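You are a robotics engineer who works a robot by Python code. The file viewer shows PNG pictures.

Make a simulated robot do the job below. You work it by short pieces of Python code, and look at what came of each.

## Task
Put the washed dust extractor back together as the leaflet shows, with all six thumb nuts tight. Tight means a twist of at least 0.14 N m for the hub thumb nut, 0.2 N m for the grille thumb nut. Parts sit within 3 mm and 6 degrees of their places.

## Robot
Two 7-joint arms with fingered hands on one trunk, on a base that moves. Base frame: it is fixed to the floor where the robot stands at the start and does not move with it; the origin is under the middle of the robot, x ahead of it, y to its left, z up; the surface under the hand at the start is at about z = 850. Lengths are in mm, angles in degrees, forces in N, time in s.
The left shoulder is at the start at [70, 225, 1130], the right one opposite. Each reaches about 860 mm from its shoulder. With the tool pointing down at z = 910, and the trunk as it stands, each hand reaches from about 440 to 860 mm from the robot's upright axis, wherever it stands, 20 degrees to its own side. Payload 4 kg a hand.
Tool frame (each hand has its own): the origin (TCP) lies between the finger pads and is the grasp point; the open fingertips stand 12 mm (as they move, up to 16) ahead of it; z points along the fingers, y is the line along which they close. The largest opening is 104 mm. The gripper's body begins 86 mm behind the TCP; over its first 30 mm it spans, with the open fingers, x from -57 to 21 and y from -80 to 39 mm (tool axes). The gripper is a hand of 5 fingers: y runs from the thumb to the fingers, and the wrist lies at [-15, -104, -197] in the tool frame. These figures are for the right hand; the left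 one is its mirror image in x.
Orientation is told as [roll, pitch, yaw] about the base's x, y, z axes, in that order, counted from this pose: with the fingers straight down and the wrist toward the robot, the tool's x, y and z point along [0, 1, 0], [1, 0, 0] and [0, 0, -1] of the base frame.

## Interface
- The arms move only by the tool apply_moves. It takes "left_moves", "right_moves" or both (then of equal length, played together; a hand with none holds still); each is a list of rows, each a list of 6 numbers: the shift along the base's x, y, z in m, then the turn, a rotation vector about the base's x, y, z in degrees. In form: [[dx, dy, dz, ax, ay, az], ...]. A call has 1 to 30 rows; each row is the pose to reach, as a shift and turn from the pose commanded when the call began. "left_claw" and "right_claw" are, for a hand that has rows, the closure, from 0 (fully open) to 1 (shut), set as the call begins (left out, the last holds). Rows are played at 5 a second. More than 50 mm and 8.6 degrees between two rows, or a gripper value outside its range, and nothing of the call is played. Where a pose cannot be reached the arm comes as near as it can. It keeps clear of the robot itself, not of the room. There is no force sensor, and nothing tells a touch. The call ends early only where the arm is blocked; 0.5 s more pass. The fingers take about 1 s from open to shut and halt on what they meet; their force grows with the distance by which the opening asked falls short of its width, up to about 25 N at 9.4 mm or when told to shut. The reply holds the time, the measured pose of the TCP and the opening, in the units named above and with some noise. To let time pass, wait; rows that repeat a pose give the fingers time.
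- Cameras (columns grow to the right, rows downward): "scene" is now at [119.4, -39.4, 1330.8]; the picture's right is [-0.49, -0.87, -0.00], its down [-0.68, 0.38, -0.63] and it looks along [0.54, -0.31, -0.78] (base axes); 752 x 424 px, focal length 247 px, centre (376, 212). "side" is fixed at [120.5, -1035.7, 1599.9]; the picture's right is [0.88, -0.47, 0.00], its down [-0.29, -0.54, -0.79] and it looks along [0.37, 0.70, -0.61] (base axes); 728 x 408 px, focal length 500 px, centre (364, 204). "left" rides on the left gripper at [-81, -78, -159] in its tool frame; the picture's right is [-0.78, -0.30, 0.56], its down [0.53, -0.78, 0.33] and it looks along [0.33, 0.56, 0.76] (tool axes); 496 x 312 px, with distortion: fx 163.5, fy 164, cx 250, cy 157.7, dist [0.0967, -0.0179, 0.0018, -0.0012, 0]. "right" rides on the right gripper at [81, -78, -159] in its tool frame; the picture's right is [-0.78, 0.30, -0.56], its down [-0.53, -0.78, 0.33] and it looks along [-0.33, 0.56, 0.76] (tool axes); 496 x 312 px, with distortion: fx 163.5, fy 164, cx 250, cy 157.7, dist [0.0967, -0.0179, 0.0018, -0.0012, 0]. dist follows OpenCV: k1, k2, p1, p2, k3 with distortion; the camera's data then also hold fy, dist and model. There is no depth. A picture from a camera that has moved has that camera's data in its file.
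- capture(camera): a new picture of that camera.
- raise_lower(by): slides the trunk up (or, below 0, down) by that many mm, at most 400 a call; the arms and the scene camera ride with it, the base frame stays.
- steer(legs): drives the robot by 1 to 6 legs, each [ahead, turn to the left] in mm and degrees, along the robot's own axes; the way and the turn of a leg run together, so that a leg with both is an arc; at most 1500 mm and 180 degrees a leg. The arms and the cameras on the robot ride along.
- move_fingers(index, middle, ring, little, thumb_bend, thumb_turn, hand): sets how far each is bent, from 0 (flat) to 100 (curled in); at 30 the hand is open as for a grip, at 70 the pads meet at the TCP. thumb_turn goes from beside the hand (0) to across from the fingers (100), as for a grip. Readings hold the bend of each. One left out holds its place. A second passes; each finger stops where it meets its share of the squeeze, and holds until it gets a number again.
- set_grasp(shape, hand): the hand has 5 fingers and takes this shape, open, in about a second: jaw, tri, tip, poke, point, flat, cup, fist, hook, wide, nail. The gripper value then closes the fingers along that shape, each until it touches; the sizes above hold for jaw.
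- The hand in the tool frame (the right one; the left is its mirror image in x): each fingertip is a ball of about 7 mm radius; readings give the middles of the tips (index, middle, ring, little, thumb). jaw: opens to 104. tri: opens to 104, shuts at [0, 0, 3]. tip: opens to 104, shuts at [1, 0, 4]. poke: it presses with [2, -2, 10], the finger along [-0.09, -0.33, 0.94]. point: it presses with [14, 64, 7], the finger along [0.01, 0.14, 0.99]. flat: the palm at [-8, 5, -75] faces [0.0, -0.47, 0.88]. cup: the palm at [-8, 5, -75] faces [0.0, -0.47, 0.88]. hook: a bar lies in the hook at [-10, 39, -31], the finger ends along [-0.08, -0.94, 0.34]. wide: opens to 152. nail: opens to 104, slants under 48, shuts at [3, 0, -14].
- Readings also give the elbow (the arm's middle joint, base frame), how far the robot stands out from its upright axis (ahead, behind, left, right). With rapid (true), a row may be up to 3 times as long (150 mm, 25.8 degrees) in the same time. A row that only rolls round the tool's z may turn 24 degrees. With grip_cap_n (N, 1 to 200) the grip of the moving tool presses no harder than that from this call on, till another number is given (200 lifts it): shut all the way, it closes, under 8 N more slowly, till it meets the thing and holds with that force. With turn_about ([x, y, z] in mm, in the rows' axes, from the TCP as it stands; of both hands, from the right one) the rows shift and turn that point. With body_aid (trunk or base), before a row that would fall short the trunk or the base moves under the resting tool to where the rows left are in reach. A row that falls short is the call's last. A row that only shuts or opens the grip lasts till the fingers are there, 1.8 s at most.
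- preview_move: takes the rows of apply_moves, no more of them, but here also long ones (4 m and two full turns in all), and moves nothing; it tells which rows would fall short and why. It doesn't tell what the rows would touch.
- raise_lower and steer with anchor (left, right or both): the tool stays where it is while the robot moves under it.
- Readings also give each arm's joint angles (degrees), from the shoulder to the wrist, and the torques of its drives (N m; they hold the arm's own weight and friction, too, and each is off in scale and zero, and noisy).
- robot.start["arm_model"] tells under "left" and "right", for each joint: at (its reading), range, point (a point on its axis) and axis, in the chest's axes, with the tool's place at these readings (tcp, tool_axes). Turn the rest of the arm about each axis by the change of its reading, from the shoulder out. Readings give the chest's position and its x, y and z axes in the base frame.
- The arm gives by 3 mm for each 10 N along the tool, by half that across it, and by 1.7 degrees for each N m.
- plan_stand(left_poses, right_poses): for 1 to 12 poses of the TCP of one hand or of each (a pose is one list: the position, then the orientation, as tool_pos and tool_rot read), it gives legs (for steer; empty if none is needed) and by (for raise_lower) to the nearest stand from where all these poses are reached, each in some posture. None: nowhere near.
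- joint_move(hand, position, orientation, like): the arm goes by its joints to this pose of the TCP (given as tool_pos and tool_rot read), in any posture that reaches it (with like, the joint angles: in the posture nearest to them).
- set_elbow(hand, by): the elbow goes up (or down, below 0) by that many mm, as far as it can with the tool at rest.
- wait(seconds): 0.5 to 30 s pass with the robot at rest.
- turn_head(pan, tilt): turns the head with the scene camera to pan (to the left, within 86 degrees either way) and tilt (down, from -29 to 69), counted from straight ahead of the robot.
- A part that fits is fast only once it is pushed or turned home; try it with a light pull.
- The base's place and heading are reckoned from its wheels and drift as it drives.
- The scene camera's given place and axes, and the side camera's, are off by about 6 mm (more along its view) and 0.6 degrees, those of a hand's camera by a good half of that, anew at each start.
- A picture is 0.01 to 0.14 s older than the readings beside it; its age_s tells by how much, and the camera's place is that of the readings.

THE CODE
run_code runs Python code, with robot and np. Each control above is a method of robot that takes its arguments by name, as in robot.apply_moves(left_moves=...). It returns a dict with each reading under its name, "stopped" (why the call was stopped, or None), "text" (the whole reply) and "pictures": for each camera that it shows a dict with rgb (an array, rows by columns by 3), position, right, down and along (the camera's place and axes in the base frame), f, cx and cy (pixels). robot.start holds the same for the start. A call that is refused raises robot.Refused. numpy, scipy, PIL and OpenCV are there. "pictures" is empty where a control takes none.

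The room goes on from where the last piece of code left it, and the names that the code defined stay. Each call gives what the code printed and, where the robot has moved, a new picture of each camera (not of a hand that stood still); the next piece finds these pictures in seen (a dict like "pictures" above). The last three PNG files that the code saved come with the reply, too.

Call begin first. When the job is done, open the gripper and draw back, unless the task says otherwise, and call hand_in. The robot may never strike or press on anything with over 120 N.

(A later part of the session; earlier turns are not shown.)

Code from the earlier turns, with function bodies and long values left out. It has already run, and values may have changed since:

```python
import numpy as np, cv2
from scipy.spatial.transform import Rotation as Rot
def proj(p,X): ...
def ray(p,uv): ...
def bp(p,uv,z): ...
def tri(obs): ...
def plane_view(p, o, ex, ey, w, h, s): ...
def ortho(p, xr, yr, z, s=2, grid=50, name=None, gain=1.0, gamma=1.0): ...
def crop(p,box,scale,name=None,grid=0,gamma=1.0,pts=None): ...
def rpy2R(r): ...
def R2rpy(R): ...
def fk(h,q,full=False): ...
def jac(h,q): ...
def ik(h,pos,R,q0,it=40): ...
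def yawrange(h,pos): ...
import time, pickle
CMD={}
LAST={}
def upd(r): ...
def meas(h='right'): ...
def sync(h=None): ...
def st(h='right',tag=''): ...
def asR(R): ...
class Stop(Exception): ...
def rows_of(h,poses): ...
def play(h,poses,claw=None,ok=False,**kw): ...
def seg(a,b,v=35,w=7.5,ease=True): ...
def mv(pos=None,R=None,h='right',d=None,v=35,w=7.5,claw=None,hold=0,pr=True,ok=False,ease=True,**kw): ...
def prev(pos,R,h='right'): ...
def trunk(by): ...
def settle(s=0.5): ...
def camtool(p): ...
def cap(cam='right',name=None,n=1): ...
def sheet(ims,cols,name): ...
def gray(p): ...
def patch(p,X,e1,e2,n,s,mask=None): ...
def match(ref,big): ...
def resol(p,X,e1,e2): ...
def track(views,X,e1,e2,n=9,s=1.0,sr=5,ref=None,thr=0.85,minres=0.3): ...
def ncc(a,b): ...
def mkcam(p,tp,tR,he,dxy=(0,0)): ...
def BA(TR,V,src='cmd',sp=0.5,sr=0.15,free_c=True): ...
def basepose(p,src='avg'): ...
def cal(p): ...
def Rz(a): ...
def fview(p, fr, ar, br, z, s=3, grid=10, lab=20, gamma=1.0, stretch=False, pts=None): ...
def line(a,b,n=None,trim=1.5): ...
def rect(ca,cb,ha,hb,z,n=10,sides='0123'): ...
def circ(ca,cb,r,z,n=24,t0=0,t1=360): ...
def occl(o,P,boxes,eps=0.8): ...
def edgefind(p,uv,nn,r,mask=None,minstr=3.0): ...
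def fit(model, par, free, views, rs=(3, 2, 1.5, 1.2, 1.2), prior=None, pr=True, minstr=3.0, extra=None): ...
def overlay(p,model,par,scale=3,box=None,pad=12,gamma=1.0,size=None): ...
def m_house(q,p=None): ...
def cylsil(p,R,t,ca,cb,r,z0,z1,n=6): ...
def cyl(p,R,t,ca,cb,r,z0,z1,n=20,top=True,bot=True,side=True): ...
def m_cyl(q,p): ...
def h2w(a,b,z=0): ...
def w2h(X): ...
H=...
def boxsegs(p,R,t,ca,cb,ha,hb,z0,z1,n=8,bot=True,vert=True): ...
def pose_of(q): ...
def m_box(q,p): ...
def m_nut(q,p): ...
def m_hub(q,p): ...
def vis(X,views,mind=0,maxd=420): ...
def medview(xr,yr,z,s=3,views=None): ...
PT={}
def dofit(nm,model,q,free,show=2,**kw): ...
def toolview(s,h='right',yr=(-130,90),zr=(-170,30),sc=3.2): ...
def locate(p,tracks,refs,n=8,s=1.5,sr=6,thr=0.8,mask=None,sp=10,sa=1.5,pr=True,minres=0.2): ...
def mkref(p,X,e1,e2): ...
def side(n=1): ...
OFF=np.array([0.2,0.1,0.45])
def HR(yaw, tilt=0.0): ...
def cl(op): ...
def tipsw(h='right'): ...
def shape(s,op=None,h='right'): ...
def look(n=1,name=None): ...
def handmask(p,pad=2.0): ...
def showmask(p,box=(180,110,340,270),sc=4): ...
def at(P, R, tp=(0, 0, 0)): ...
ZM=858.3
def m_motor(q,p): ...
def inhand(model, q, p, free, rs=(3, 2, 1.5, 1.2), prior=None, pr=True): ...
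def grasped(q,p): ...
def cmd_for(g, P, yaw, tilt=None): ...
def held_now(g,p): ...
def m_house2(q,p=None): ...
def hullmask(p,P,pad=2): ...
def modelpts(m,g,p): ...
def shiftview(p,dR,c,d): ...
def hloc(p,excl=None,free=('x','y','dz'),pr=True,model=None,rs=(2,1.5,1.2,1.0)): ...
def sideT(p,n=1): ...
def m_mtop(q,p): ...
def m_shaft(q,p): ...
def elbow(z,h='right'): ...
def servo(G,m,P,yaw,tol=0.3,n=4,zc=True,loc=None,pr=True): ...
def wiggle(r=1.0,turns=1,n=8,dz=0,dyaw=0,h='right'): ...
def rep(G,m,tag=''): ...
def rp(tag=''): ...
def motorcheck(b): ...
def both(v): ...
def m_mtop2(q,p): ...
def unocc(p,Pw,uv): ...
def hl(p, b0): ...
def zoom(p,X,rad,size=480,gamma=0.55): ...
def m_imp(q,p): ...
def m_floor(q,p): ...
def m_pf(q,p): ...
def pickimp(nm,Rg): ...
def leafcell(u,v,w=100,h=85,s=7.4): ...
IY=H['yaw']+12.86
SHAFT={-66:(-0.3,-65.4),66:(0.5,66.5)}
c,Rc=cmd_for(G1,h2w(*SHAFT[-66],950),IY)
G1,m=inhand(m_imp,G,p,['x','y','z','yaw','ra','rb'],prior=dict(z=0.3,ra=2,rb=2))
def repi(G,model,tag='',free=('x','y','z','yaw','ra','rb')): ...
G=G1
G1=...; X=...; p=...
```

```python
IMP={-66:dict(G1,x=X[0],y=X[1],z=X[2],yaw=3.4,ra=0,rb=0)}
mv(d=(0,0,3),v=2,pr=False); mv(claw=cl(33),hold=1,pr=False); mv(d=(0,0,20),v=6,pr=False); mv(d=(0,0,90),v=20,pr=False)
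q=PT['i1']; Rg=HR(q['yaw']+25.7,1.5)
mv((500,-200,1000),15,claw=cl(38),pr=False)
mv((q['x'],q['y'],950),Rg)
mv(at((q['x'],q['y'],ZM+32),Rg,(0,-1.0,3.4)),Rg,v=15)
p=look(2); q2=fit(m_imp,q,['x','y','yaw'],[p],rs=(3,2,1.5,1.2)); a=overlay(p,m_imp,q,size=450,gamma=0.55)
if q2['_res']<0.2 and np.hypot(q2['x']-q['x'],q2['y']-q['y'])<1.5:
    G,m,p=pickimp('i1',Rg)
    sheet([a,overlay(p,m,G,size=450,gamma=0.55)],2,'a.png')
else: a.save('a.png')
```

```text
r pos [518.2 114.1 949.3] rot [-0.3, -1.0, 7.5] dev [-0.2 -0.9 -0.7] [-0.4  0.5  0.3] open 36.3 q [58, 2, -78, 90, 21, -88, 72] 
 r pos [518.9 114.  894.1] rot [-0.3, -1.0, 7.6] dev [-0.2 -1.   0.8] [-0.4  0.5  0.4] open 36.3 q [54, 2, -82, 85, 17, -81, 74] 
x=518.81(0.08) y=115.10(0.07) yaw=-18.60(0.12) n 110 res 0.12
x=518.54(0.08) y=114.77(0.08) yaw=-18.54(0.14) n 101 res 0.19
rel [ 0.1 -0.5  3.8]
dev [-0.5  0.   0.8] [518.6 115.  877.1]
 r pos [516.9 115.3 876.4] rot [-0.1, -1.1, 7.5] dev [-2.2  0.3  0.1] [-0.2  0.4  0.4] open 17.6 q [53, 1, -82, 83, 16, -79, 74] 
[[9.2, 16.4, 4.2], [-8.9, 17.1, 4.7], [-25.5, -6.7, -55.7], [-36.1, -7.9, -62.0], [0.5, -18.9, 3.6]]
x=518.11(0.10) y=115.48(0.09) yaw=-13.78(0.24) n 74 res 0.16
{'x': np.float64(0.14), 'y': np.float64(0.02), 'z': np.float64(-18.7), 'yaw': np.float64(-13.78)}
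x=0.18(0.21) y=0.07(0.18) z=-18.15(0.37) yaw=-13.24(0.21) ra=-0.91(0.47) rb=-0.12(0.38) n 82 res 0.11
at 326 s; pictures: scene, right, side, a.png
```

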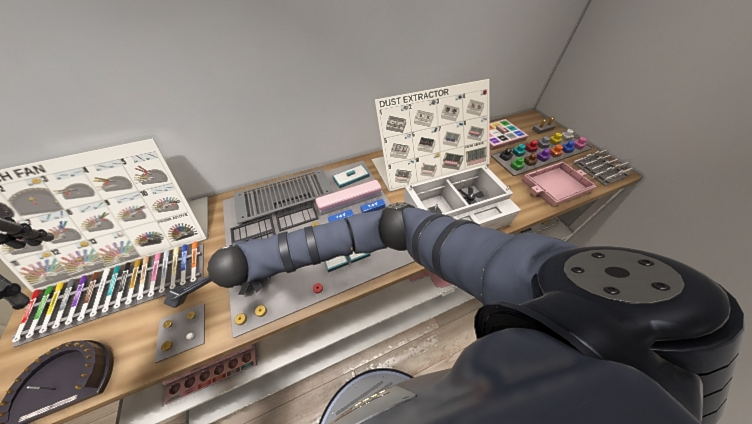

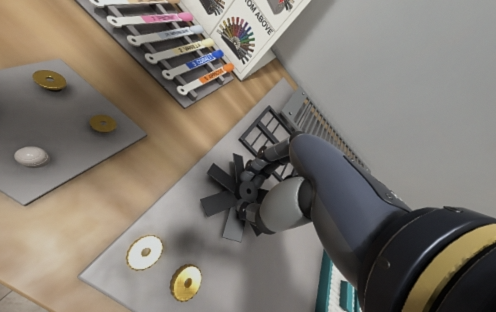

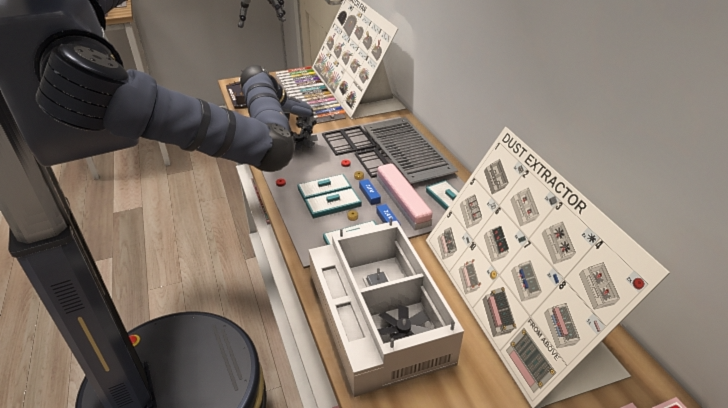

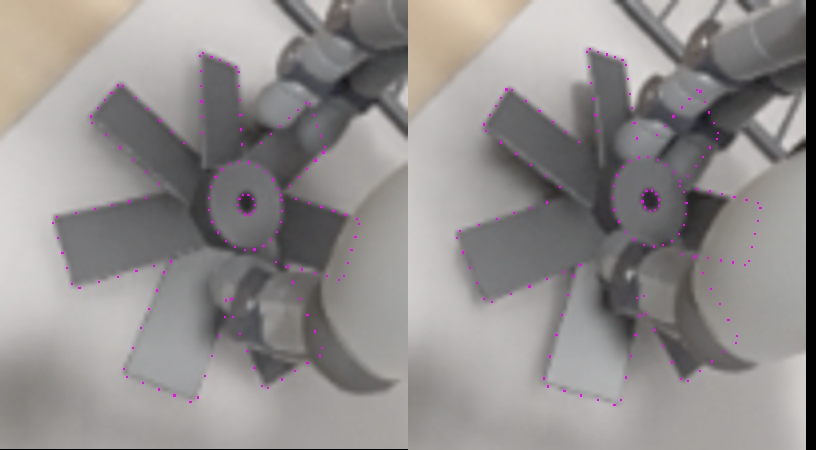

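```python
mv(d=(0,0,95),v=20,pr=False)
c,Rc=cmd_for(G,h2w(*SHAFT[66],975),IY); mv(c,Rc)
p=look(2); G1,m=inhand(m_imp,G,p,['x','y','z','yaw','ra','rb'],prior=dict(z=0.7,ra=3,rb=3))
c,Rc=cmd_for(G1,h2w(*SHAFT[66],950),IY); mv(c,Rc,v=15,pr=False)
p=look(2); G,m=inhand(m_imp,G1,p,['x','y','z','yaw','ra','rb'],prior=dict(z=0.4,ra=2,rb=2))
p=servo(G,m,h2w(*SHAFT[66],950),IY,tol=1.0,n=2)
mv(d=(0,0,-41),v=8,pr=False)
p=servo(G,m,h2w(*SHAFT[66],908.5),IY,tol=0.4,n=5)
for dz in (3,2,2,3,6,6,6,3,2,2):
    mv(d=(0,0,-dz),v=1.8,pr=False); p,G,X,dev=repi(G,m_imp)
    if dev[2]>2.2: break
overlay(p,inhand(m_imp,G,p,[])[1],G,size=450,gamma=0.6).save('a.png')
```

```text
r pos [ 461.  -447.8  992.8] rot [0.2, -0.8, 24.3] dev [ 0.4 -2.7  0.1] [-0.6  0.2 -0.1] open 18.1 q [45, 93, -63, 106, 99, -35, -18] 
x=0.51(0.19) y=-0.05(0.18) z=-18.81(0.33) yaw=-14.34(0.21) ra=-1.44(0.44) rb=-0.63(0.38) n 79 res 0.11
x=0.28(0.18) y=0.15(0.19) z=-18.71(0.28) yaw=-13.96(0.22) ra=0.09(0.45) rb=-0.83(0.40) n 82 res 0.14
 servo err [-0.17, 0.02, 0.01] yaw -0.69 tilt [-0.39, 1.07]
 servo err [-0.17, 0.23, 0.11] yaw -0.11 tilt [-0.38, 1.09]
 servo err [0.19, 0.27, -0.69] yaw -0.10 tilt [-0.38, 1.04]
 [0.14, 66.58, 905.87] [ 3.8 -0.4  1. ] dev [0.1 0.2 0.3] inhand [0.4, 0.1, -18.8] res 0.11 open 18.7
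 [0.01, 66.44, 903.01] [ 3.7 -0.2  1. ] dev [-0.2  0.2 -0.4] inhand [0.5, 0.0, -19.0] res 0.14 open 18.7
 [0.43, 66.31, 900.51] [ 3.6 -0.2  0.9] dev [ 0.3 -0.  -0.8] inhand [0.5, 0.1, -19.0] res 0.12 open 18.7
 [0.8, 66.19, 898.86] [ 3.5 -0.1  0.9] dev [ 0.7 -0.2  0.4] inhand [0.4, 0.1, -19.0] res 0.12 open 18.7
 [0.47, 65.41, 892.04] [ 3.6 -0.1  0.9] dev [ 0.2 -1.  -0.3] inhand [0.5, 0.1, -19.0] res 0.13 open 18.7
 [0.04, 66.06, 886.04] [4.1 0.4 1. ] dev [ 0.  -0.1 -0.3] inhand [0.3, -0.0, -19.0] res 0.13 open 18.7
 [-0.05, 66.18, 880.24] [4.2 0.1 1.2] dev [-0.2  0.1  0. ] inhand [0.4, -0.2, -19.2] res 0.12 open 18.7
 [0.52, 65.89, 877.09] [4.1 0.1 0.9] dev [ 0.3 -0.2 -0.2] inhand [0.3, -0.2, -19.1] res 0.08 open 18.7
 [0.56, 65.5, 876.59] [ 2.6 -0.6 -0.2] dev [-0.1 -0.3  1.4] inhand [0.6, -0.6, -19.1] res 0.12 open 18.9
 [0.44, 65.54, 876.77] [ 2.5 -0.5 -0.3] dev [-0.  -0.1  3.3] inhand [0.4, -0.6, -18.9] res 0.11 open 19.0
at 346 s; pictures: scene, right, side, a.png
```

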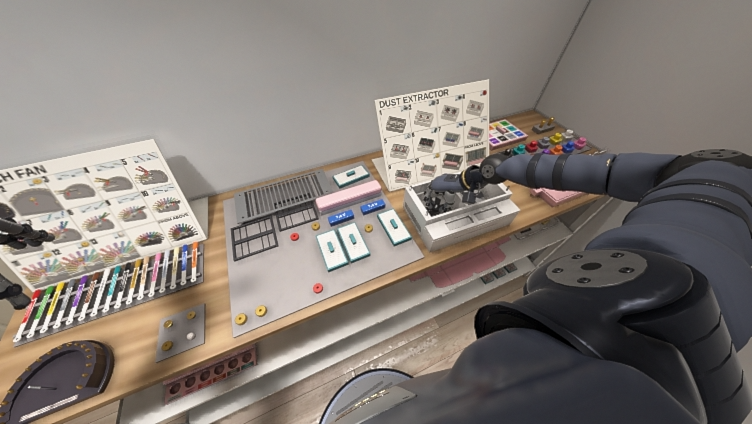

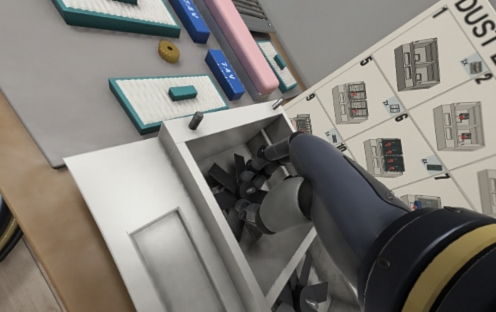

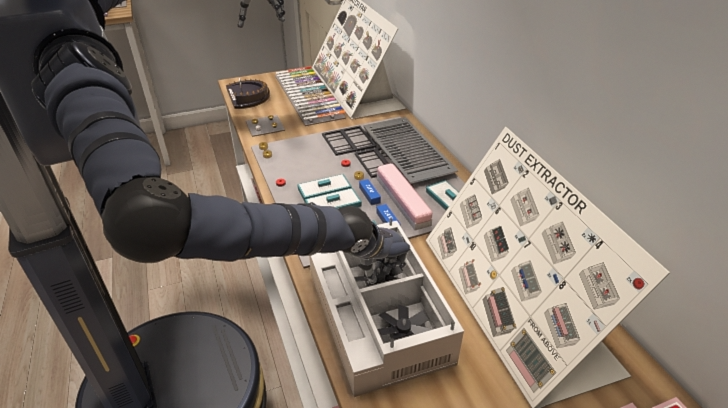

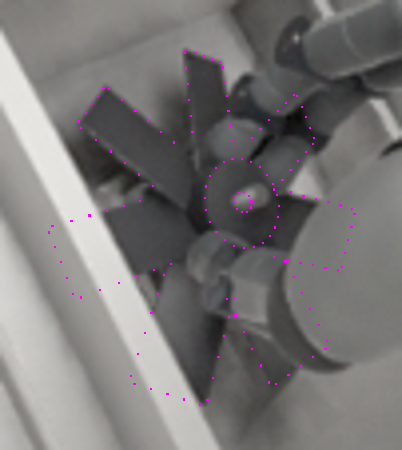

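```python
IMP[66]=dict(G,x=X[0],y=X[1],z=X[2],yaw=2.5,ra=0,rb=0)
mv(d=(0,0,3),v=2,pr=False); mv(claw=cl(33),hold=1,pr=False); mv(d=(0,0,20),v=6,pr=False); mv(d=(0,0,90),v=20,pr=False)
def impcheck(vs):
    for b in (66,-66):
        q=fit(m_imp,IMP[b],['x','y','z','yaw','ra','rb'],vs,rs=(2.5,1.5,1.2),extra=unocc); print(b,np.round(w2h((q['x'],q['y'],q['z'])),2).tolist()); IMP[b]=q
vs=[]
for pos,y in (((530,-480,1000),35),((500,-550,1000),5),((480,-640,1010),(10,0,-5))):
    mv(pos,y,pr=False); vs.append(hloc(look(2),pr=False))
impcheck(vs)
a=overlay(vs[1],m_house2,H,size=700,gamma=0.7)
mv((480,-300,1000),10,pr=False)
nv=[]
for pos,y in (((490,-70,925),(0,0,10)),((470,-70,915),(20,-10,10)),((500,-40,920),(0,-25,30))):
    mv(pos,y,pr=False); nv.append(look(2))
st()
q=dict(PT['r1'],z=ZM,h=9,r=12.5,rh=3)
PT['r1']=fit(m_nut,q,['x','y','z','r','h','rh'],nv,rs=(2,1.5,1.2))
a.save('a.png'); sheet([overlay(v,m_nut,PT['r1'],size=400,gamma=0.8,pad=5) for v in nv],3,'b.png')
```

```text
x=460.57(0.04) y=-445.50(0.05) z=876.79(0.14) yaw=3.86(0.05) ra=0.26(0.17) rb=0.08(0.17) n 441 res 0.12
66 [0.3, 65.6, 876.79]
x=440.35(0.04) y=-574.66(0.06) z=876.54(0.17) yaw=7.90(0.06) ra=0.12(0.22) rb=-0.09(0.21) n 366 res 0.11
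-66 [0.69, -65.13, 876.54]
 r pos [499.3 -39.4 920.7] rot [-0.2, -24.7, 30.1] dev [-0.7  0.6  0.7] [-0.3  0.2  0. ] open 33.0 q [35, 40, -70, 117, -3, -47, 59] 
x=411.27(0.07) y=-24.58(0.04) z=857.67(0.35) r=11.99(0.04) h=10.57(0.35) rh=2.96(0.08) n 184 res 0.27
at 364 s; pictures: scene, right, side, a.png, b.png
```

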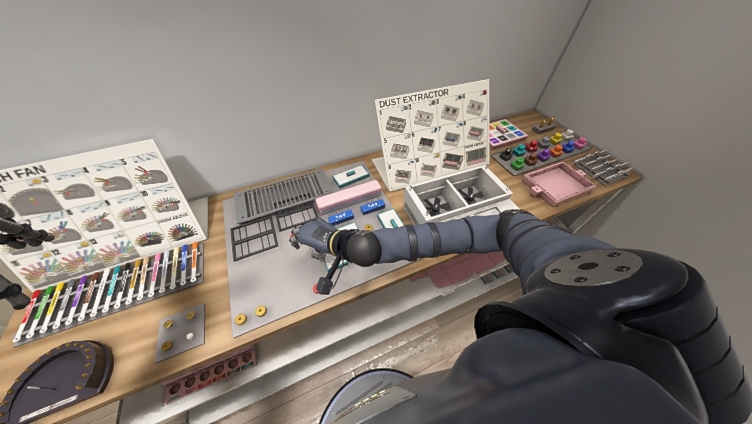

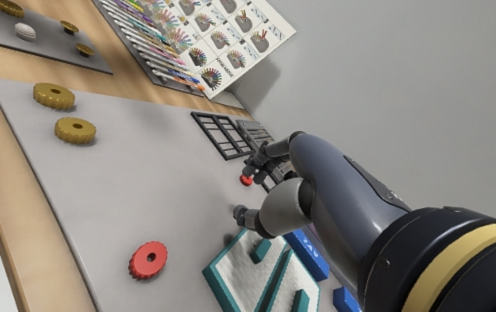

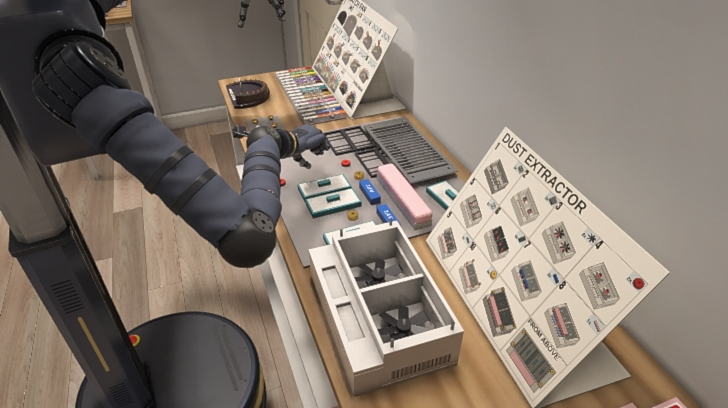

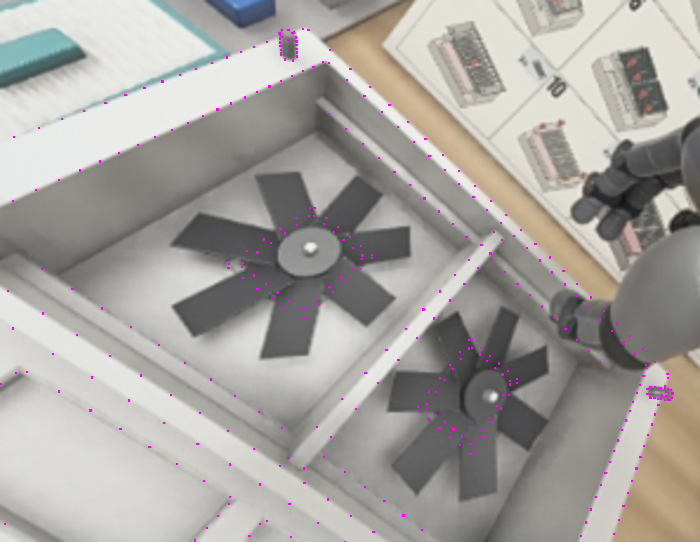

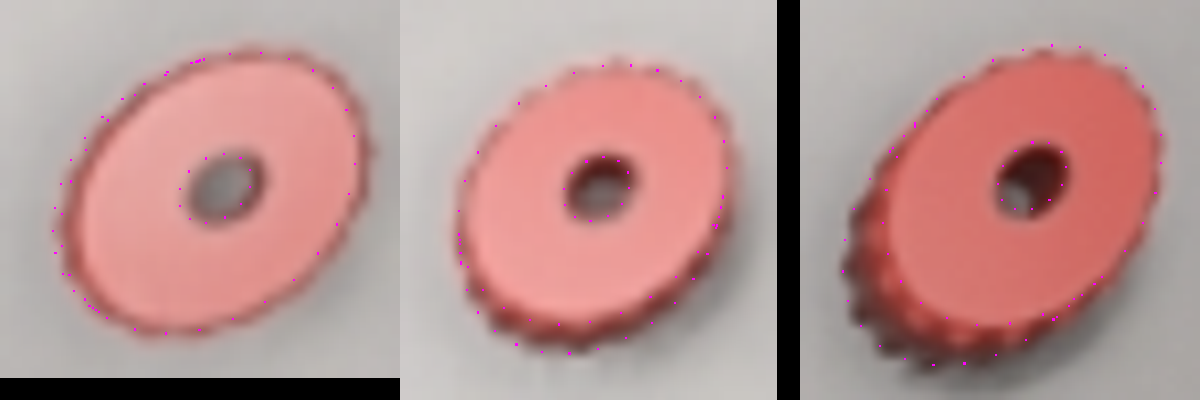

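```python
def blob(p,X,r=5):
    uv=proj(p,X); g=gray(p); i,j=int(uv[0]),int(uv[1]); w=g[j-r:j+r+1,i-r:i+r+1]; w=np.clip(w-(w.max()*0.55+np.median(w)*0.45),0,None)
    J,I=np.mgrid[j-r:j+r+1,i-r:i+r+1]; return np.array([(I*w).sum(),(J*w).sum()])/w.sum()+0.5
for b in (66,-66):
    X,e=tri([(v,blob(v,h2w(0,b,904))) for v in vs[(b<0):(3 if b<0 else 2)]]); print(b,np.round(w2h(X),2).tolist(),e,[np.round(w2h(bp(v,blob(v,h2w(0,b,904)),904.2)),2).tolist() for v in vs])
def m_nut(q,p):
    R,t=pose_of(q); s=circ(0,0,q['r'],q['h'],28)+circ(0,0,q['rh'],q['h'],12)
    sl,a,b=cylsil(p,R,t,0,0,q['rb_'],1,q['h']-1,3)
    s+=circ(0,0,q['rb_'],0.5,14,a-b*0.9,a+b*0.9)
    return R,t,s,[]
NUTR=dict(z=ZM,h=10,r=11.7,rh=3.0,rb_=12.2,ra=0,rb=0,yaw=0)
PT['r1']=fit(m_nut,dict(NUTR,x=411.4,y=-24.7),['x','y'],nv,rs=(2,1.5,1.2))
def hover(nm,Rg,dz=32):
    q=PT[nm]
    mv(at((q['x'],q['y'],ZM+dz),Rg,(0,-1.0,3.4)),Rg,v=15,claw=cl(36))
    p=look(2); q2=fit(m_nut,q,['x','y'],[p],rs=(3,2,1.5,1.2)); return q2,p
def picknut(nm,Rg,zt):
    q=PT[nm]
    mv(at((q['x'],q['y'],ZM+zt+3),Rg,(0,-1.0,3.4)),Rg,v=5,pr=False)
    p=look(); q2=fit(m_nut,q,['x','y'],[p],rs=(2,1.5,1.2)); rel=p['TR'].T@(np.array([q2['x'],q2['y'],ZM+zt+3])-p['TP']); print('rel',rel)
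    d=p['TR']@np.array([rel[0],rel[1]+1.0,0]); d[2]=0
    mv(d=d*0.7+[0,0,-3.0],v=2,pr=False); p=look(); print('dev',p['TP']-CMD['right'][0],p['TP'])
    mv(claw=1.0,grip_cap_n=8,hold=2); print(LAST['right_fingertips'])
    p0=look(); q2=fit(m_nut,q,['x','y'],[p0],rs=(2,1.5,1.2))
    G=grasped(q2,p0); print({k:round(G[k],2) for k in('x','y','z','yaw')})
    mv(d=(0,0,24),v=6,pr=False)
    p=look(2); G1,m=inhand(m_nut,G,p,['x','y','z','ra','rb'],prior=dict(z=0.4,ra=3,rb=3))
    return G1,m,p,p0
Rg=HR(30,1.5)
mv((411,-25,930),Rg,pr=False)
q2,p=hover('r1',Rg); a=overlay(p,m_nut,q2,size=400,gamma=0.7)
if q2['_res']<0.35 and np.hypot(q2['x']-PT['r1']['x'],q2['y']-PT['r1']['y'])<1.5:
    G,m,p,p0=picknut('r1',Rg,8.3); sheet([a,overlay(p0,m,G,size=400,gamma=0.7),overlay(p,m,G,size=400,gamma=0.7)],3,'a.png')
else: a.save('a.png')
```

```text
66 [0.47, 65.98, 904.94] [[0.0, -0.0], [-0.0, 0.0]] [[0.55, 66.02, 904.2], [0.62, 66.08, 904.2], [0.48, 66.35, 904.2]]
Traceback (most recent call last):
  File "code57", line 6, in <module>
    X,e=tri([(v,blob(v,h2w(0,b,904))) for v in vs[(b<0):(3 if b<0 else 2)]]); print(b,np.round(w2h(X),2).tolist(),e,[np.round(w2h(bp(v,blob(v,h2w(0,b,904)),904.2)),2).tolist() for v in vs])
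                                                                                                                                       ~~~~^^^^^^^^^^^^^^^^
  File "code57", line 3, in blob
    uv=proj(p,X); g=gray(p); i,j=int(uv[0]),int(uv[1]); w=g[j-r:j+r+1,i-r:i+r+1]; w=np.clip(w-(w.max()*0.55+np.median(w)*0.45),0,None)
                                                                                               ~~~~~^^
ValueError: zero-size array to reduction operation maximum which has no identity
at 364 s; pictures: none, as the robot has not moved
```

```python
print([np.round(w2h(bp(v,blob(v,h2w(0,-66,904)),904.2)),2).tolist() for v in vs[1:]])
def m_nut(q,p):
    R,t=pose_of(q); s=circ(0,0,q['r'],q['h'],28)+circ(0,0,q['rh'],q['h'],12)
    sl,a,b=cylsil(p,R,t,0,0,q['rb_'],1,q['h']-1,3)
    s+=circ(0,0,q['rb_'],0.5,14,a-b*0.9,a+b*0.9)
    return R,t,s,[]
NUTR=dict(z=ZM,h=10,r=11.7,rh=3.0,rb_=12.2,ra=0,rb=0,yaw=0)
PT['r1']=fit(m_nut,dict(NUTR,x=411.4,y=-24.7),['x','y'],nv,rs=(2,1.5,1.2))
def hover(nm,Rg,dz=32):
    q=PT[nm]
    mv(at((q['x'],q['y'],ZM+dz),Rg,(0,-1.0,3.4)),Rg,v=15,claw=cl(36))
    p=look(2); q2=fit(m_nut,q,['x','y'],[p],rs=(3,2,1.5,1.2)); return q2,p
def picknut(nm,Rg,zt):
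    q=PT[nm]
    mv(at((q['x'],q['y'],ZM+zt+3),Rg,(0,-1.0,3.4)),Rg,v=5,pr=False)
    p=look(); q2=fit(m_nut,q,['x','y'],[p],rs=(2,1.5,1.2)); rel=p['TR'].T@(np.array([q2['x'],q2['y'],ZM+zt+3])-p['TP']); print('rel',rel)
    d=p['TR']@np.array([rel[0],rel[1]+1.0,0]); d[2]=0
    mv(d=d*0.7+[0,0,-3.0],v=2,pr=False); p=look(); print('dev',p['TP']-CMD['right'][0],p['TP'])
    mv(claw=1.0,grip_cap_n=8,hold=2); print(LAST['right_fingertips'])
    p0=look(); q2=fit(m_nut,q,['x','y'],[p0],rs=(2,1.5,1.2))
    G=grasped(q2,p0); print({k:round(G[k],2) for k in('x','y','z','yaw')})
    mv(d=(0,0,24),v=6,pr=False)
    p=look(2); G1,m=inhand(m_nut,G,p,['x','y','z','ra','rb'],prior=dict(z=0.4,ra=3,rb=3))
    return G1,m,p,p0
Rg=HR(30,1.5)
mv((411,-25,930),Rg,pr=False)
q2,p=hover('r1',Rg); a=overlay(p,m_nut,q2,size=400,gamma=0.7)
if q2['_res']<0.35 and np.hypot(q2['x']-PT['r1']['x'],q2['y']-PT['r1']['y'])<1.5:
    G,m,p,p0=picknut('r1',Rg,8.3); sheet([a,overlay(p0,m,G,size=400,gamma=0.7),overlay(p,m,G,size=400,gamma=0.7)],3,'a.png')
else: a.save('a.png')
```

```text
[[0.89, -66.06, 904.2], [0.82, -65.53, 904.2]]
x=411.29(0.04) y=-25.03(0.05) n 160 res 0.31
 r pos [411.6 -25.6 893.2] rot [-0.5, -1.3, 30.3] dev [-0.3 -0.9 -0.1] [-0.5 -0.1  0.3] open 36.3 q [40, 34, -76, 122, 17, -73, 53] 
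x=410.90(0.12) y=-24.62(0.12) n 53 res 0.20
x=411.28(0.11) y=-24.62(0.10) n 47 res 0.11
rel [ 0.8 -0.   3. ]
dev [-0.8 -0.4  1.2] [411.4 -24.2 870.8]
 r pos [411.4 -24.6 870.4] rot [-0.5, -1.3, 30.3] dev [-0.8 -0.8  0.8] [-0.5 -0.1  0.3] open 16.3 q [38, 34, -77, 120, 15, -70, 53] 
[[9.6, 11.8, 3.9], [-8.9, 14.2, 3.8], [-24.9, -6.5, -57.9], [-35.8, -8.4, -64.0], [-0.2, -19.0, 2.6]]
x=410.09(0.15) y=-26.07(0.13) n 29 res 0.08
{'x': np.float64(-1.27), 'y': np.float64(-2.12), 'z': np.float64(-11.46), 'yaw': 0}
x=-0.96(0.51) y=-2.24(0.32) z=-11.49(0.39) ra=0.36(2.01) rb=-0.60(2.33) n 27 res 0.10
at 373 s; pictures: scene, right, side, a.png
```

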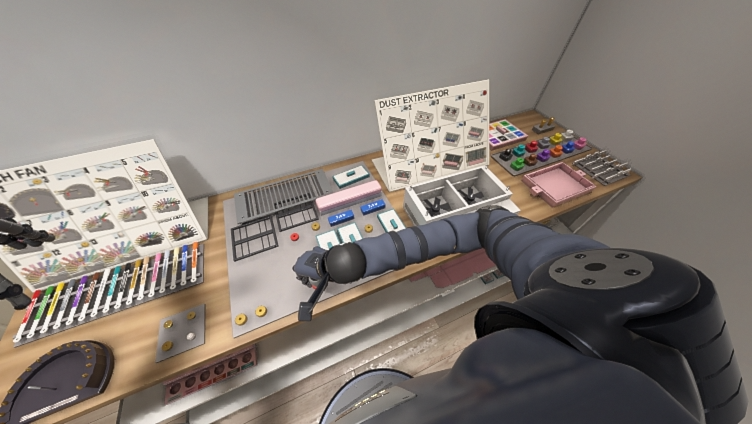

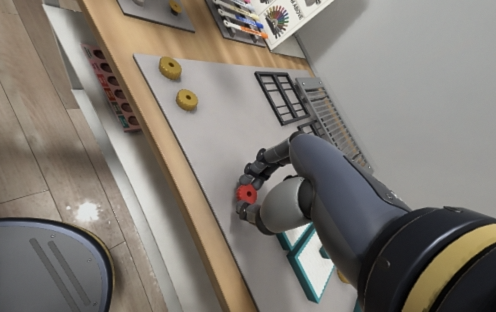

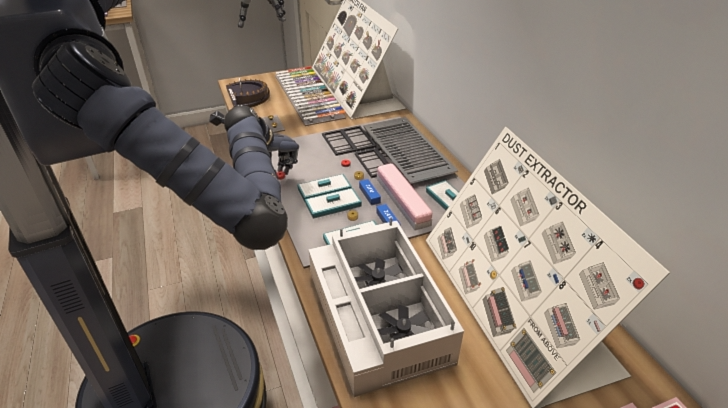

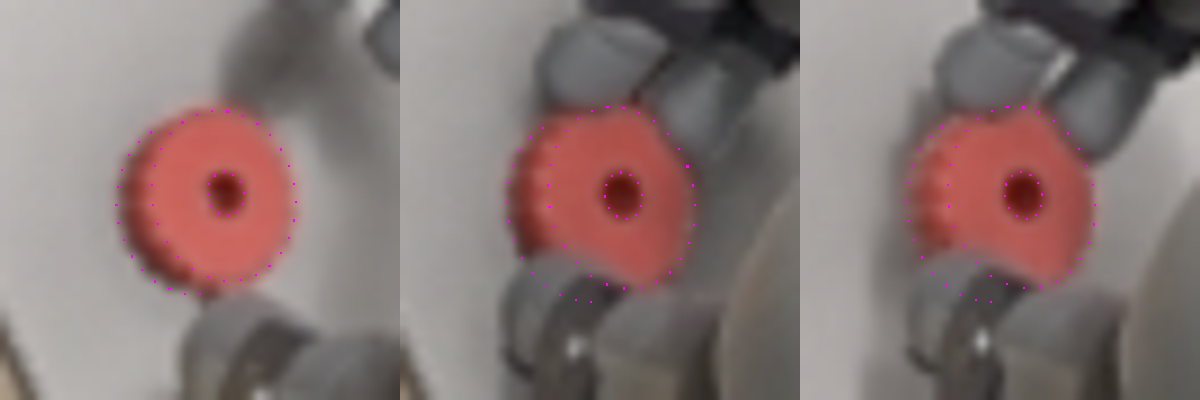

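```python
SHAFT={66:(0.55,66.05),-66:(0.85,-65.8)}
G.update(ra=0,rb=0,x=-1.15,y=-2.15,z=-11.5)
mv(d=(0,0,100),v=20,pr=False)
c,Rc=cmd_for(G,h2w(*SHAFT[66],980),60); mv(c,Rc)
print(LAST['right_elbow'])
def turnposes(P,deg,dz=0,step=7.5,ease=True,h='right'):
    c,Rc=CMD[h]; n=max(1,int(np.ceil(abs(deg)/step))); s=np.ones(n)
    if ease and n>2: s=np.r_[0.5,np.ones(n-1),0.5]
    s=np.cumsum(s)/s.sum(); P=np.array([P[0],P[1],0.])
    return [(Rz(deg*t)@(c-P)+P+[0,0,dz*t],Rz(deg*t)@Rc) for t in s]
ps=turnposes(c,-165,step=15); ps=[(a-[0,0,75],b) for a,b in ps]
print(robot.preview_move(right_moves=rows_of('right',ps))['text'])
p=look(2); G1,m=inhand(m_nut,G,p,['x','y','z','ra','rb'],prior=dict(z=0.3,ra=3,rb=3)); overlay(p,m,G1,size=400,gamma=0.7).save('a.png')
```

```text
r pos [ 458.4 -444.   990.8] rot [-0.7, -1.0, 90.5] dev [-1.  -0.9 -0.2] [-0.2 -0.3  0.2] open 14.6 q [53, 74, -57, 77, 119, -85, -94] 
[162.7, -535.0, 1220.0]
every row is in reach
right fingertips at the last pose, as now bent (base frame): [[471.0, -452.0, 913.0], [455.0, -459.0, 913.0], [434.0, -445.0, 983.0], [422.0, -446.0, 987.0], [455.0, -426.0, 913.0]]
x=-1.32(0.45) y=-1.26(0.36) z=-11.51(0.30) ra=0.55(2.15) rb=0.48(1.98) n 27 res 0.20
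at 378 s; pictures: scene, right, side, a.png
```

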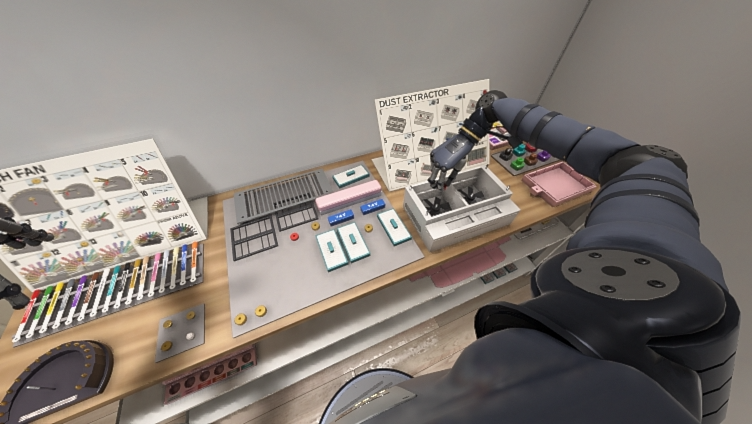

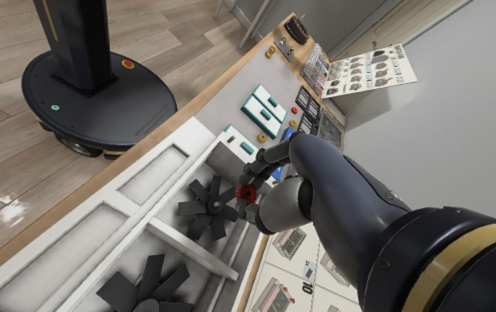

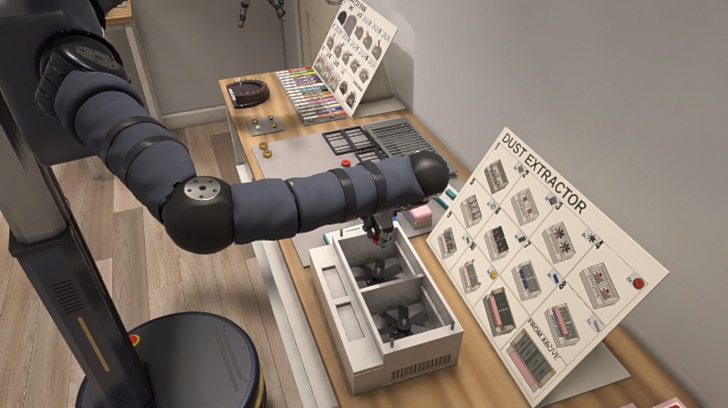

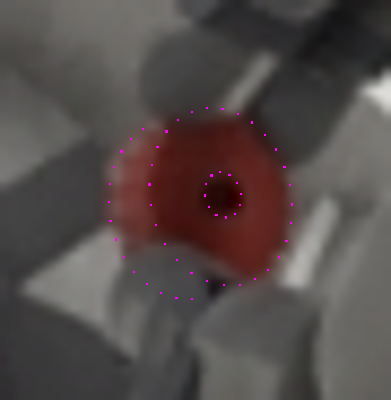

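```python
G=dict(G1,ra=0,rb=0)
c,Rc=cmd_for(G,h2w(*SHAFT[66],940),60); mv(c,Rc,v=15,pr=False)
mv(d=(0,0,-31),v=8,pr=False)
p=look(3); G1,m=inhand(m_nut,G,p,['x','y','z','ra','rb'],prior=dict(z=0.3,ra=2,rb=2)); G,m=inhand(m_nut,G,p,['x','y'])
p=servo(G,m,h2w(*SHAFT[66],907.5),None,tol=0.35,n=6)
a=overlay(p,m,G,size=400,gamma=0.6,pad=14)
for dz in (2,1.5,1.5,1.5):
    mv(d=(0,0,-dz),v=1.5,pr=False); p,G1,X,dev=repi(G,m_nut,free=('x','y','ra','rb'))
    if dev[2]>1.5: break
sheet([a,overlay(p,m,G1,size=400,gamma=0.6,pad=14)],2,'a.png')
```

```text
x=-0.95(0.37) y=-1.82(0.26) z=-11.50(0.30) ra=0.31(1.52) rb=1.53(1.53) n 30 res 0.12
x=-0.68(0.18) y=-1.79(0.16) n 29 res 0.15
 servo err [-0.98, -0.34, 0.3] yaw 0.00 tilt [0.1, -0.33]
 servo err [0.3, 0.44, -0.73] yaw 0.00 tilt [0.06, -0.29]
 servo err [0.38, 0.3, -0.8] yaw 0.00 tilt [0.05, -0.28]
 servo err [-0.5, -1.01, 0.62] yaw 0.00 tilt [0.03, -0.33]
 servo err [0.08, 0.22, 0.02] yaw 0.00 tilt [0.13, -0.29]
 [0.79, 65.91, 906.52] [60.   2.2  0.6] dev [0.3 0.3 0.5] inhand [-0.8, -1.8, -11.5] res 0.15 open 15.6
 [0.65, 65.93, 905.42] [60.   2.9  0.3] dev [0.2 0.5 0.9] inhand [-1.0, -1.8, -11.5] res 0.13 open 15.6
 [0.07, 65.73, 902.65] [60.   1.4  1.2] dev [ 0.1  0.1 -0.4] inhand [-0.9, -1.3, -11.5] res 0.09 open 15.7
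 [0.34, 65.9, 901.06] [60.1  2.6  0.7] dev [ 0.4  0.5 -0.5] inhand [-1.2, -1.5, -11.5] res 0.11 open 15.7
at 385 s; pictures: scene, right, side, a.png
```

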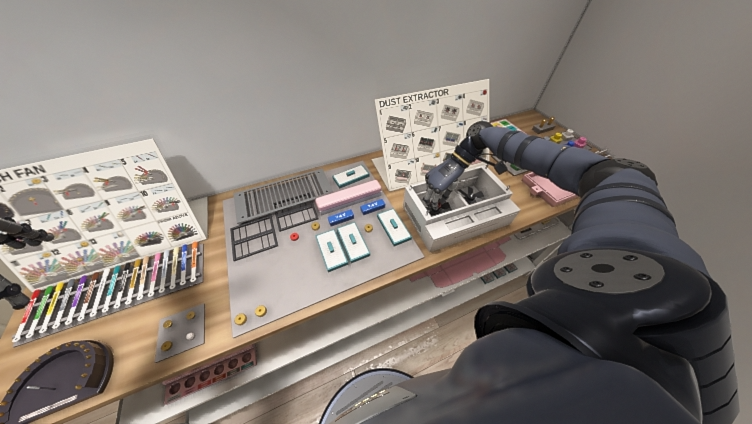

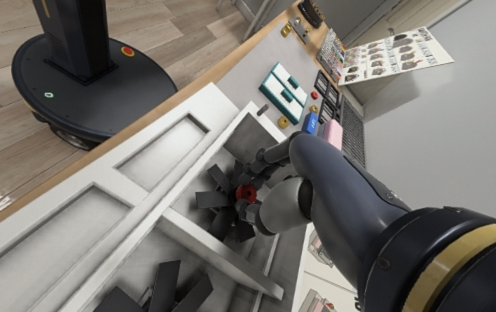

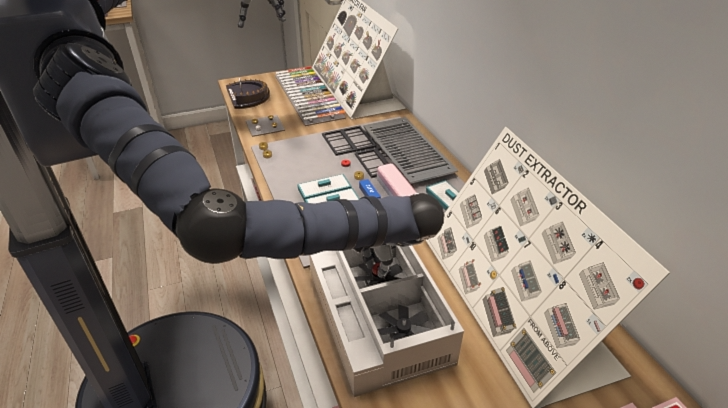

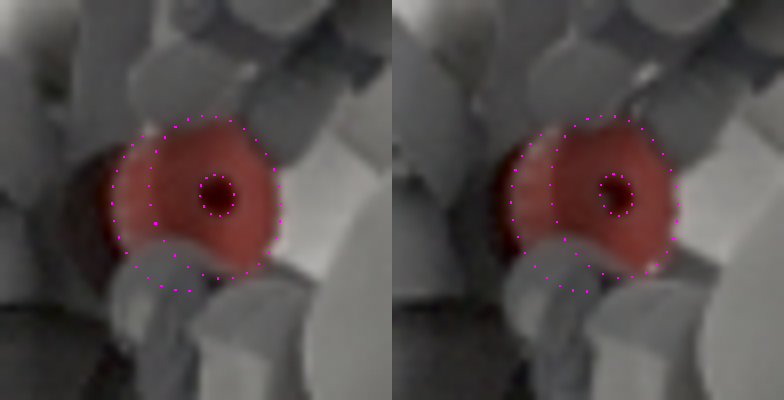

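```python
for dz in (1.5,1.5,1.5,1.5,1.5,1.5):
    mv(d=(0,0,-dz),v=1.5,pr=False); p,G1,X,dev=repi(G,m_nut,free=('x','y','ra','rb'))
    if dev[2]>1.5: break
overlay(p,m,G1,size=400,gamma=0.6,pad=14).save('a.png')
```

```text
[0.34, 65.88, 900.31] [60.1  2.7  1.7] dev [0.5 0.5 0.3] inhand [-1.2, -1.3, -11.5] res 0.10 open 15.7
 [0.15, 65.88, 899.89] [60.1  2.2  1.1] dev [0.2 0.4 1.3] inhand [-1.0, -1.4, -11.5] res 0.09 open 15.7
 [0.21, 65.31, 899.09] [60.1  2.1  1.2] dev [-0.  -0.2  2.1] inhand [-0.9, -1.5, -11.5] res 0.13 open 15.6
at 387 s; pictures: scene, side, a.png
```

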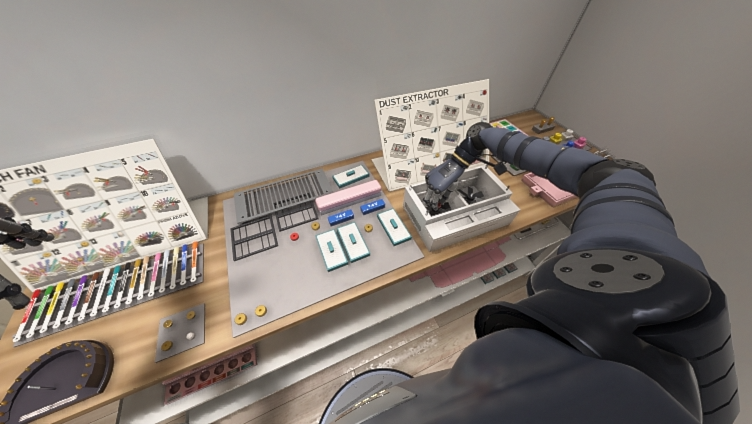

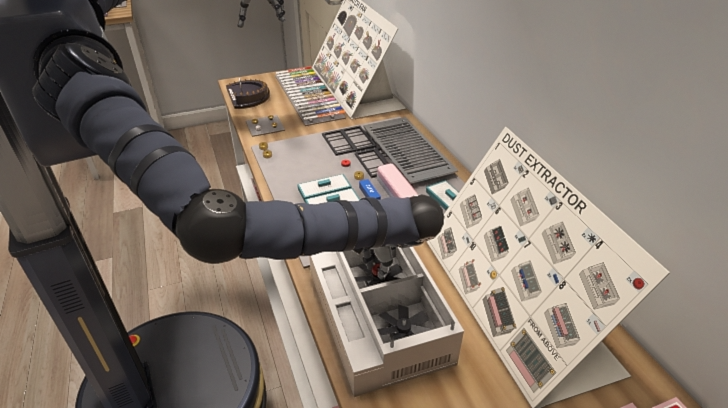

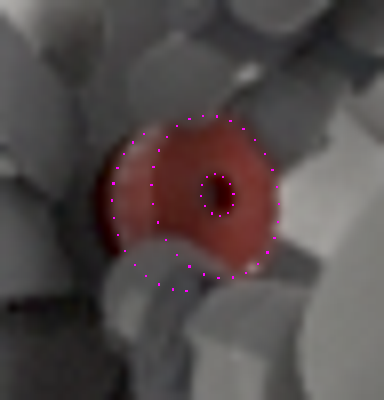

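```python
lib14=r'''
def wrist_m(h='right'):
    q=LAST[h+'_joint angles']; pos,Rt,pts,axs=fk(h,q,True); tq=np.array(LAST[h+'_joint torques'])
    M=np.linalg.solve(axs[4:7],tq[4:7]); r=pos-pts[5]; r/=np.linalg.norm(r)
    return Rt.T@M,float(M@r)
def slog(G,model,tag=''):
    p=look(); G1,m=inhand(model,G,p,['x','y'],pr=False); p=hloc(p,modelpts(m,G1,p),pr=False); X,e=held_now(G1,p)
    dr=np.degrees(Rot.from_matrix(p['TR']@CMD['right'][1].T).as_rotvec()); Mt,Mr=wrist_m()
    print(tag,'yaw %.0f'%LAST['right_tool_rot'][2],'nut',np.round(w2h(X),1).tolist(),'dev',p['TP']-CMD['right'][0],'drot',np.round(dr,2).tolist(),'ih',np.round([G1['x'],G1['y']],1).tolist(),'op',LAST['right_opening'],'Mr %.2f'%Mr,'q',np.round(LAST['right_joint angles']).astype(int).tolist())
    return p,G1,X
'''
exec(lib14)
G=dict(G1,ra=0,rb=0); P=h2w(0.4,65.9,0)
mv(d=(0,0,0.7),pr=False); p,G1,X=slog(G,m_nut); ims=[crop(p,(222,168,272,218),5,gamma=0.55)]
Pc=CMD['right'][0]+(X-p['TP'])
for i in range(5):
    play('right',turnposes(Pc,-33,dz=-0.1)); p,G1,X=slog(G,m_nut); ims.append(crop(p,(222,168,272,218),5,gamma=0.55))
sheet(ims,6,'a.png')
```

```text
yaw 90 nut [0.3, 65.3, 899.4] dev [-0.4 -0.3  1.6] drot [-0.25, -0.26, 0.12] ih [-0.7, -1.9] op 15.6 Mr 0.04 q [46, 69, -58, 70, 118, -79, -101]
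 yaw 57 nut [1.3, 66.1, 899.3] dev [-0.1  0.5  1.6] drot [-0.2, -0.48, 0.0] ih [-0.2, -2.3] op 15.6 Mr 0.02 q [37, 79, -59, 85, 123, -50, -74]
 yaw 25 nut [0.2, 65.6, 899.1] dev [-0.6  0.3  1.5] drot [-0.47, -0.25, 0.32] ih [-0.7, -2.1] op 14.3 Mr 0.03 q [35, 86, -64, 100, 94, -25, -19]
 yaw -8 nut [-0.1, 66.1, 899.0] dev [-0.3  1.1  1.6] drot [-0.12, 0.04, 0.29] ih [-0.8, -2.6] op 14.2 Mr 0.03 q [32, 86, -62, 111, 38, -38, 60]
 yaw -41 nut [0.3, 66.1, 898.8] dev [-0.2  1.2  1.4] drot [-0.1, -0.16, 0.48] ih [-0.3, -2.3] op 14.4 Mr -0.03 q [36, 78, -62, 114, 28, -68, 93]
 yaw -75 nut [0.5, 66.2, 899.0] dev [0.2 0.9 1.8] drot [0.32, 0.28, -0.12] ih [-0.4, -2.1] op 14.4 Mr 0.05 q [38, 66, -58, 108, 32, -96, 114]
at 395 s; pictures: scene, right, side, a.png
```

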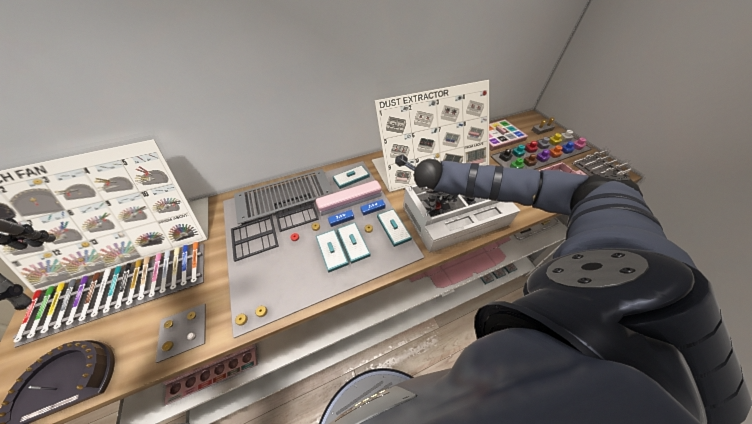

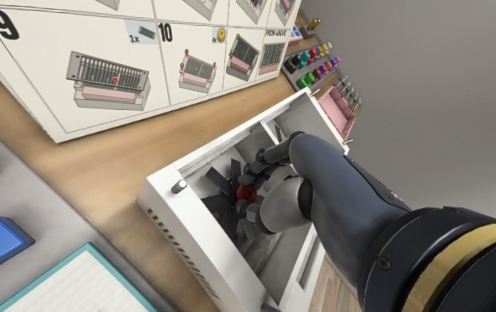

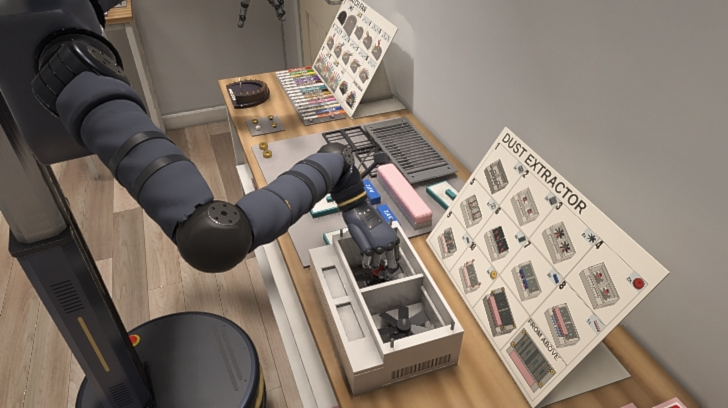

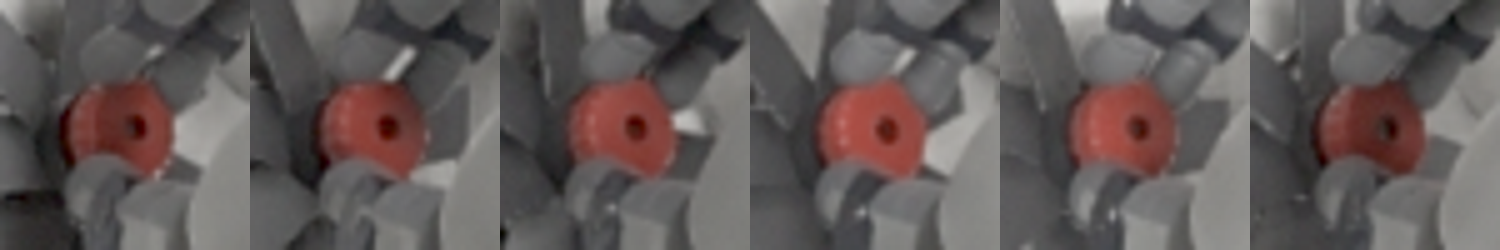

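```python
lib15=r'''
NUT={}
def nutpose(P,yaw,ztop,dep=3.5,tilt=1.5,oy=-1.3):
    R=HR(yaw,tilt); return at((P[0],P[1],ztop-dep),R,(0,oy,3.4)),R
def nutfit(N,p,free=('x','y','z'),pr=False,prior=None):
    q=fit(m_nut,N,list(free),[p] if isinstance(p,dict) else p,rs=(2,1.5,1.2),prior=prior or dict(x=0.25,y=0.25,z=2),pr=pr); return q
def nutz(N,p):
    q=nutfit(N,p,('z',)); return q['z'],q['_res']
def goyaw(N,yaw,step=8):
    # hand open: swing round the nut's axis to this yaw, at gripping height
    c,Rc=CMD['right']; y0=R2rpy(Rc)[2]; n=max(1,int(np.ceil(abs(yaw-y0)/step)))
    s=np.r_[0.5,np.ones(n-1),0.5]; s=np.cumsum(s)/s.sum(); c0_,R0_=nutpose((N['x'],N['y']),y0,N['z']+N['h'],N.get('dep',3.5)); ps=[]
    dR=Rot.from_matrix(Rc@R0_.T).as_rotvec()
    for t in s:
        a,b=nutpose((N['x'],N['y']),y0+(yaw-y0)*t,N['z']+N['h'],N.get('dep',3.5)); ps.append((a+(c-c0_)*(1-t),Rot.from_rotvec(dR*(1-t)).as_matrix()@b))
    play('right',ps)
def locnut(N):
    p=look(); return hloc(p,modelpts(m_nut,N,p),pr=False,model=N.get('hm'))
def stroke(N,y0,y1,capn=8,nseg=1,pitch=1.0,press=0.3,op=33):
    mv(claw=cl(op),pr=False); goyaw(N,y0)
    p=locnut(N); z,res=nutz(N,p); zo=N['z']
    if res<0.3 and abs(z-N['z'])<1.5: N['z']=0.5*N['z']+0.5*z
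    mv(claw=1.0,grip_cap_n=capn,pr=False); out=[wrist_m()[1]]; o0=LAST['right_opening']
    for k in range(nseg):
        d=(y1-y0)/nseg; play('right',turnposes((N['x']-OFF[0],N['y']-OFF[1]),d,dz=d/360*pitch-press/nseg,step=8)); out.append(wrist_m()[1])
    p=locnut(N); z1,res1=nutz(N,p); N['z']+=(y1-y0)/360*pitch
    print('z %.2f (%.2f) -> %.2f (%.2f) est %.2f'%(z,res,z1,res1,N['z']),'Mr',np.round(out,2).tolist(),'op',o0,LAST['right_opening'],'dev',p['TP']-CMD['right'][0],'q',np.round(LAST['right_joint angles']).astype(int).tolist())
    return p
'''
exec(lib15)
X=h2w(0.4,66.0,899.0); N=NUT['hL']=dict(NUTR,x=X[0],y=X[1],z=X[2])
t=time.time(); ims=[]
for i in range(4):
    p=stroke(N,90,-90); ims.append(overlay(p,m_nut,N,size=300,gamma=0.6))
print(time.time()-t); sheet(ims,4,'a.png')
```

```text
z 897.46 (0.27) -> 895.76 (0.46) est 898.50 Mr [-0.02, 0.0] op 16.9 16.8 dev [-0.3  0.4  0.9] q [41, 62, -58, 103, 36, -106, 125]
z 897.50 (0.25) -> 897.48 (0.20) est 897.50 Mr [-0.02, 0.04] op 17.8 17.3 dev [-1.1  0.5  0.4] q [42, 62, -60, 103, 36, -105, 125]
z 897.09 (0.27) -> 896.11 (0.32) est 896.79 Mr [-0.03, -0.04] op 18.9 16.2 dev [-0.9  0.1  0.7] q [44, 62, -62, 103, 37, -104, 126]
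z 897.28 (0.21) -> 897.02 (0.19) est 896.54 Mr [0.01, 0.05] op 15.8 14.9 dev [-1.3  0.2  0.5] q [44, 62, -63, 103, 37, -104, 126]
78.46901512145996
at 450 s; pictures: scene, right, side, a.png
```

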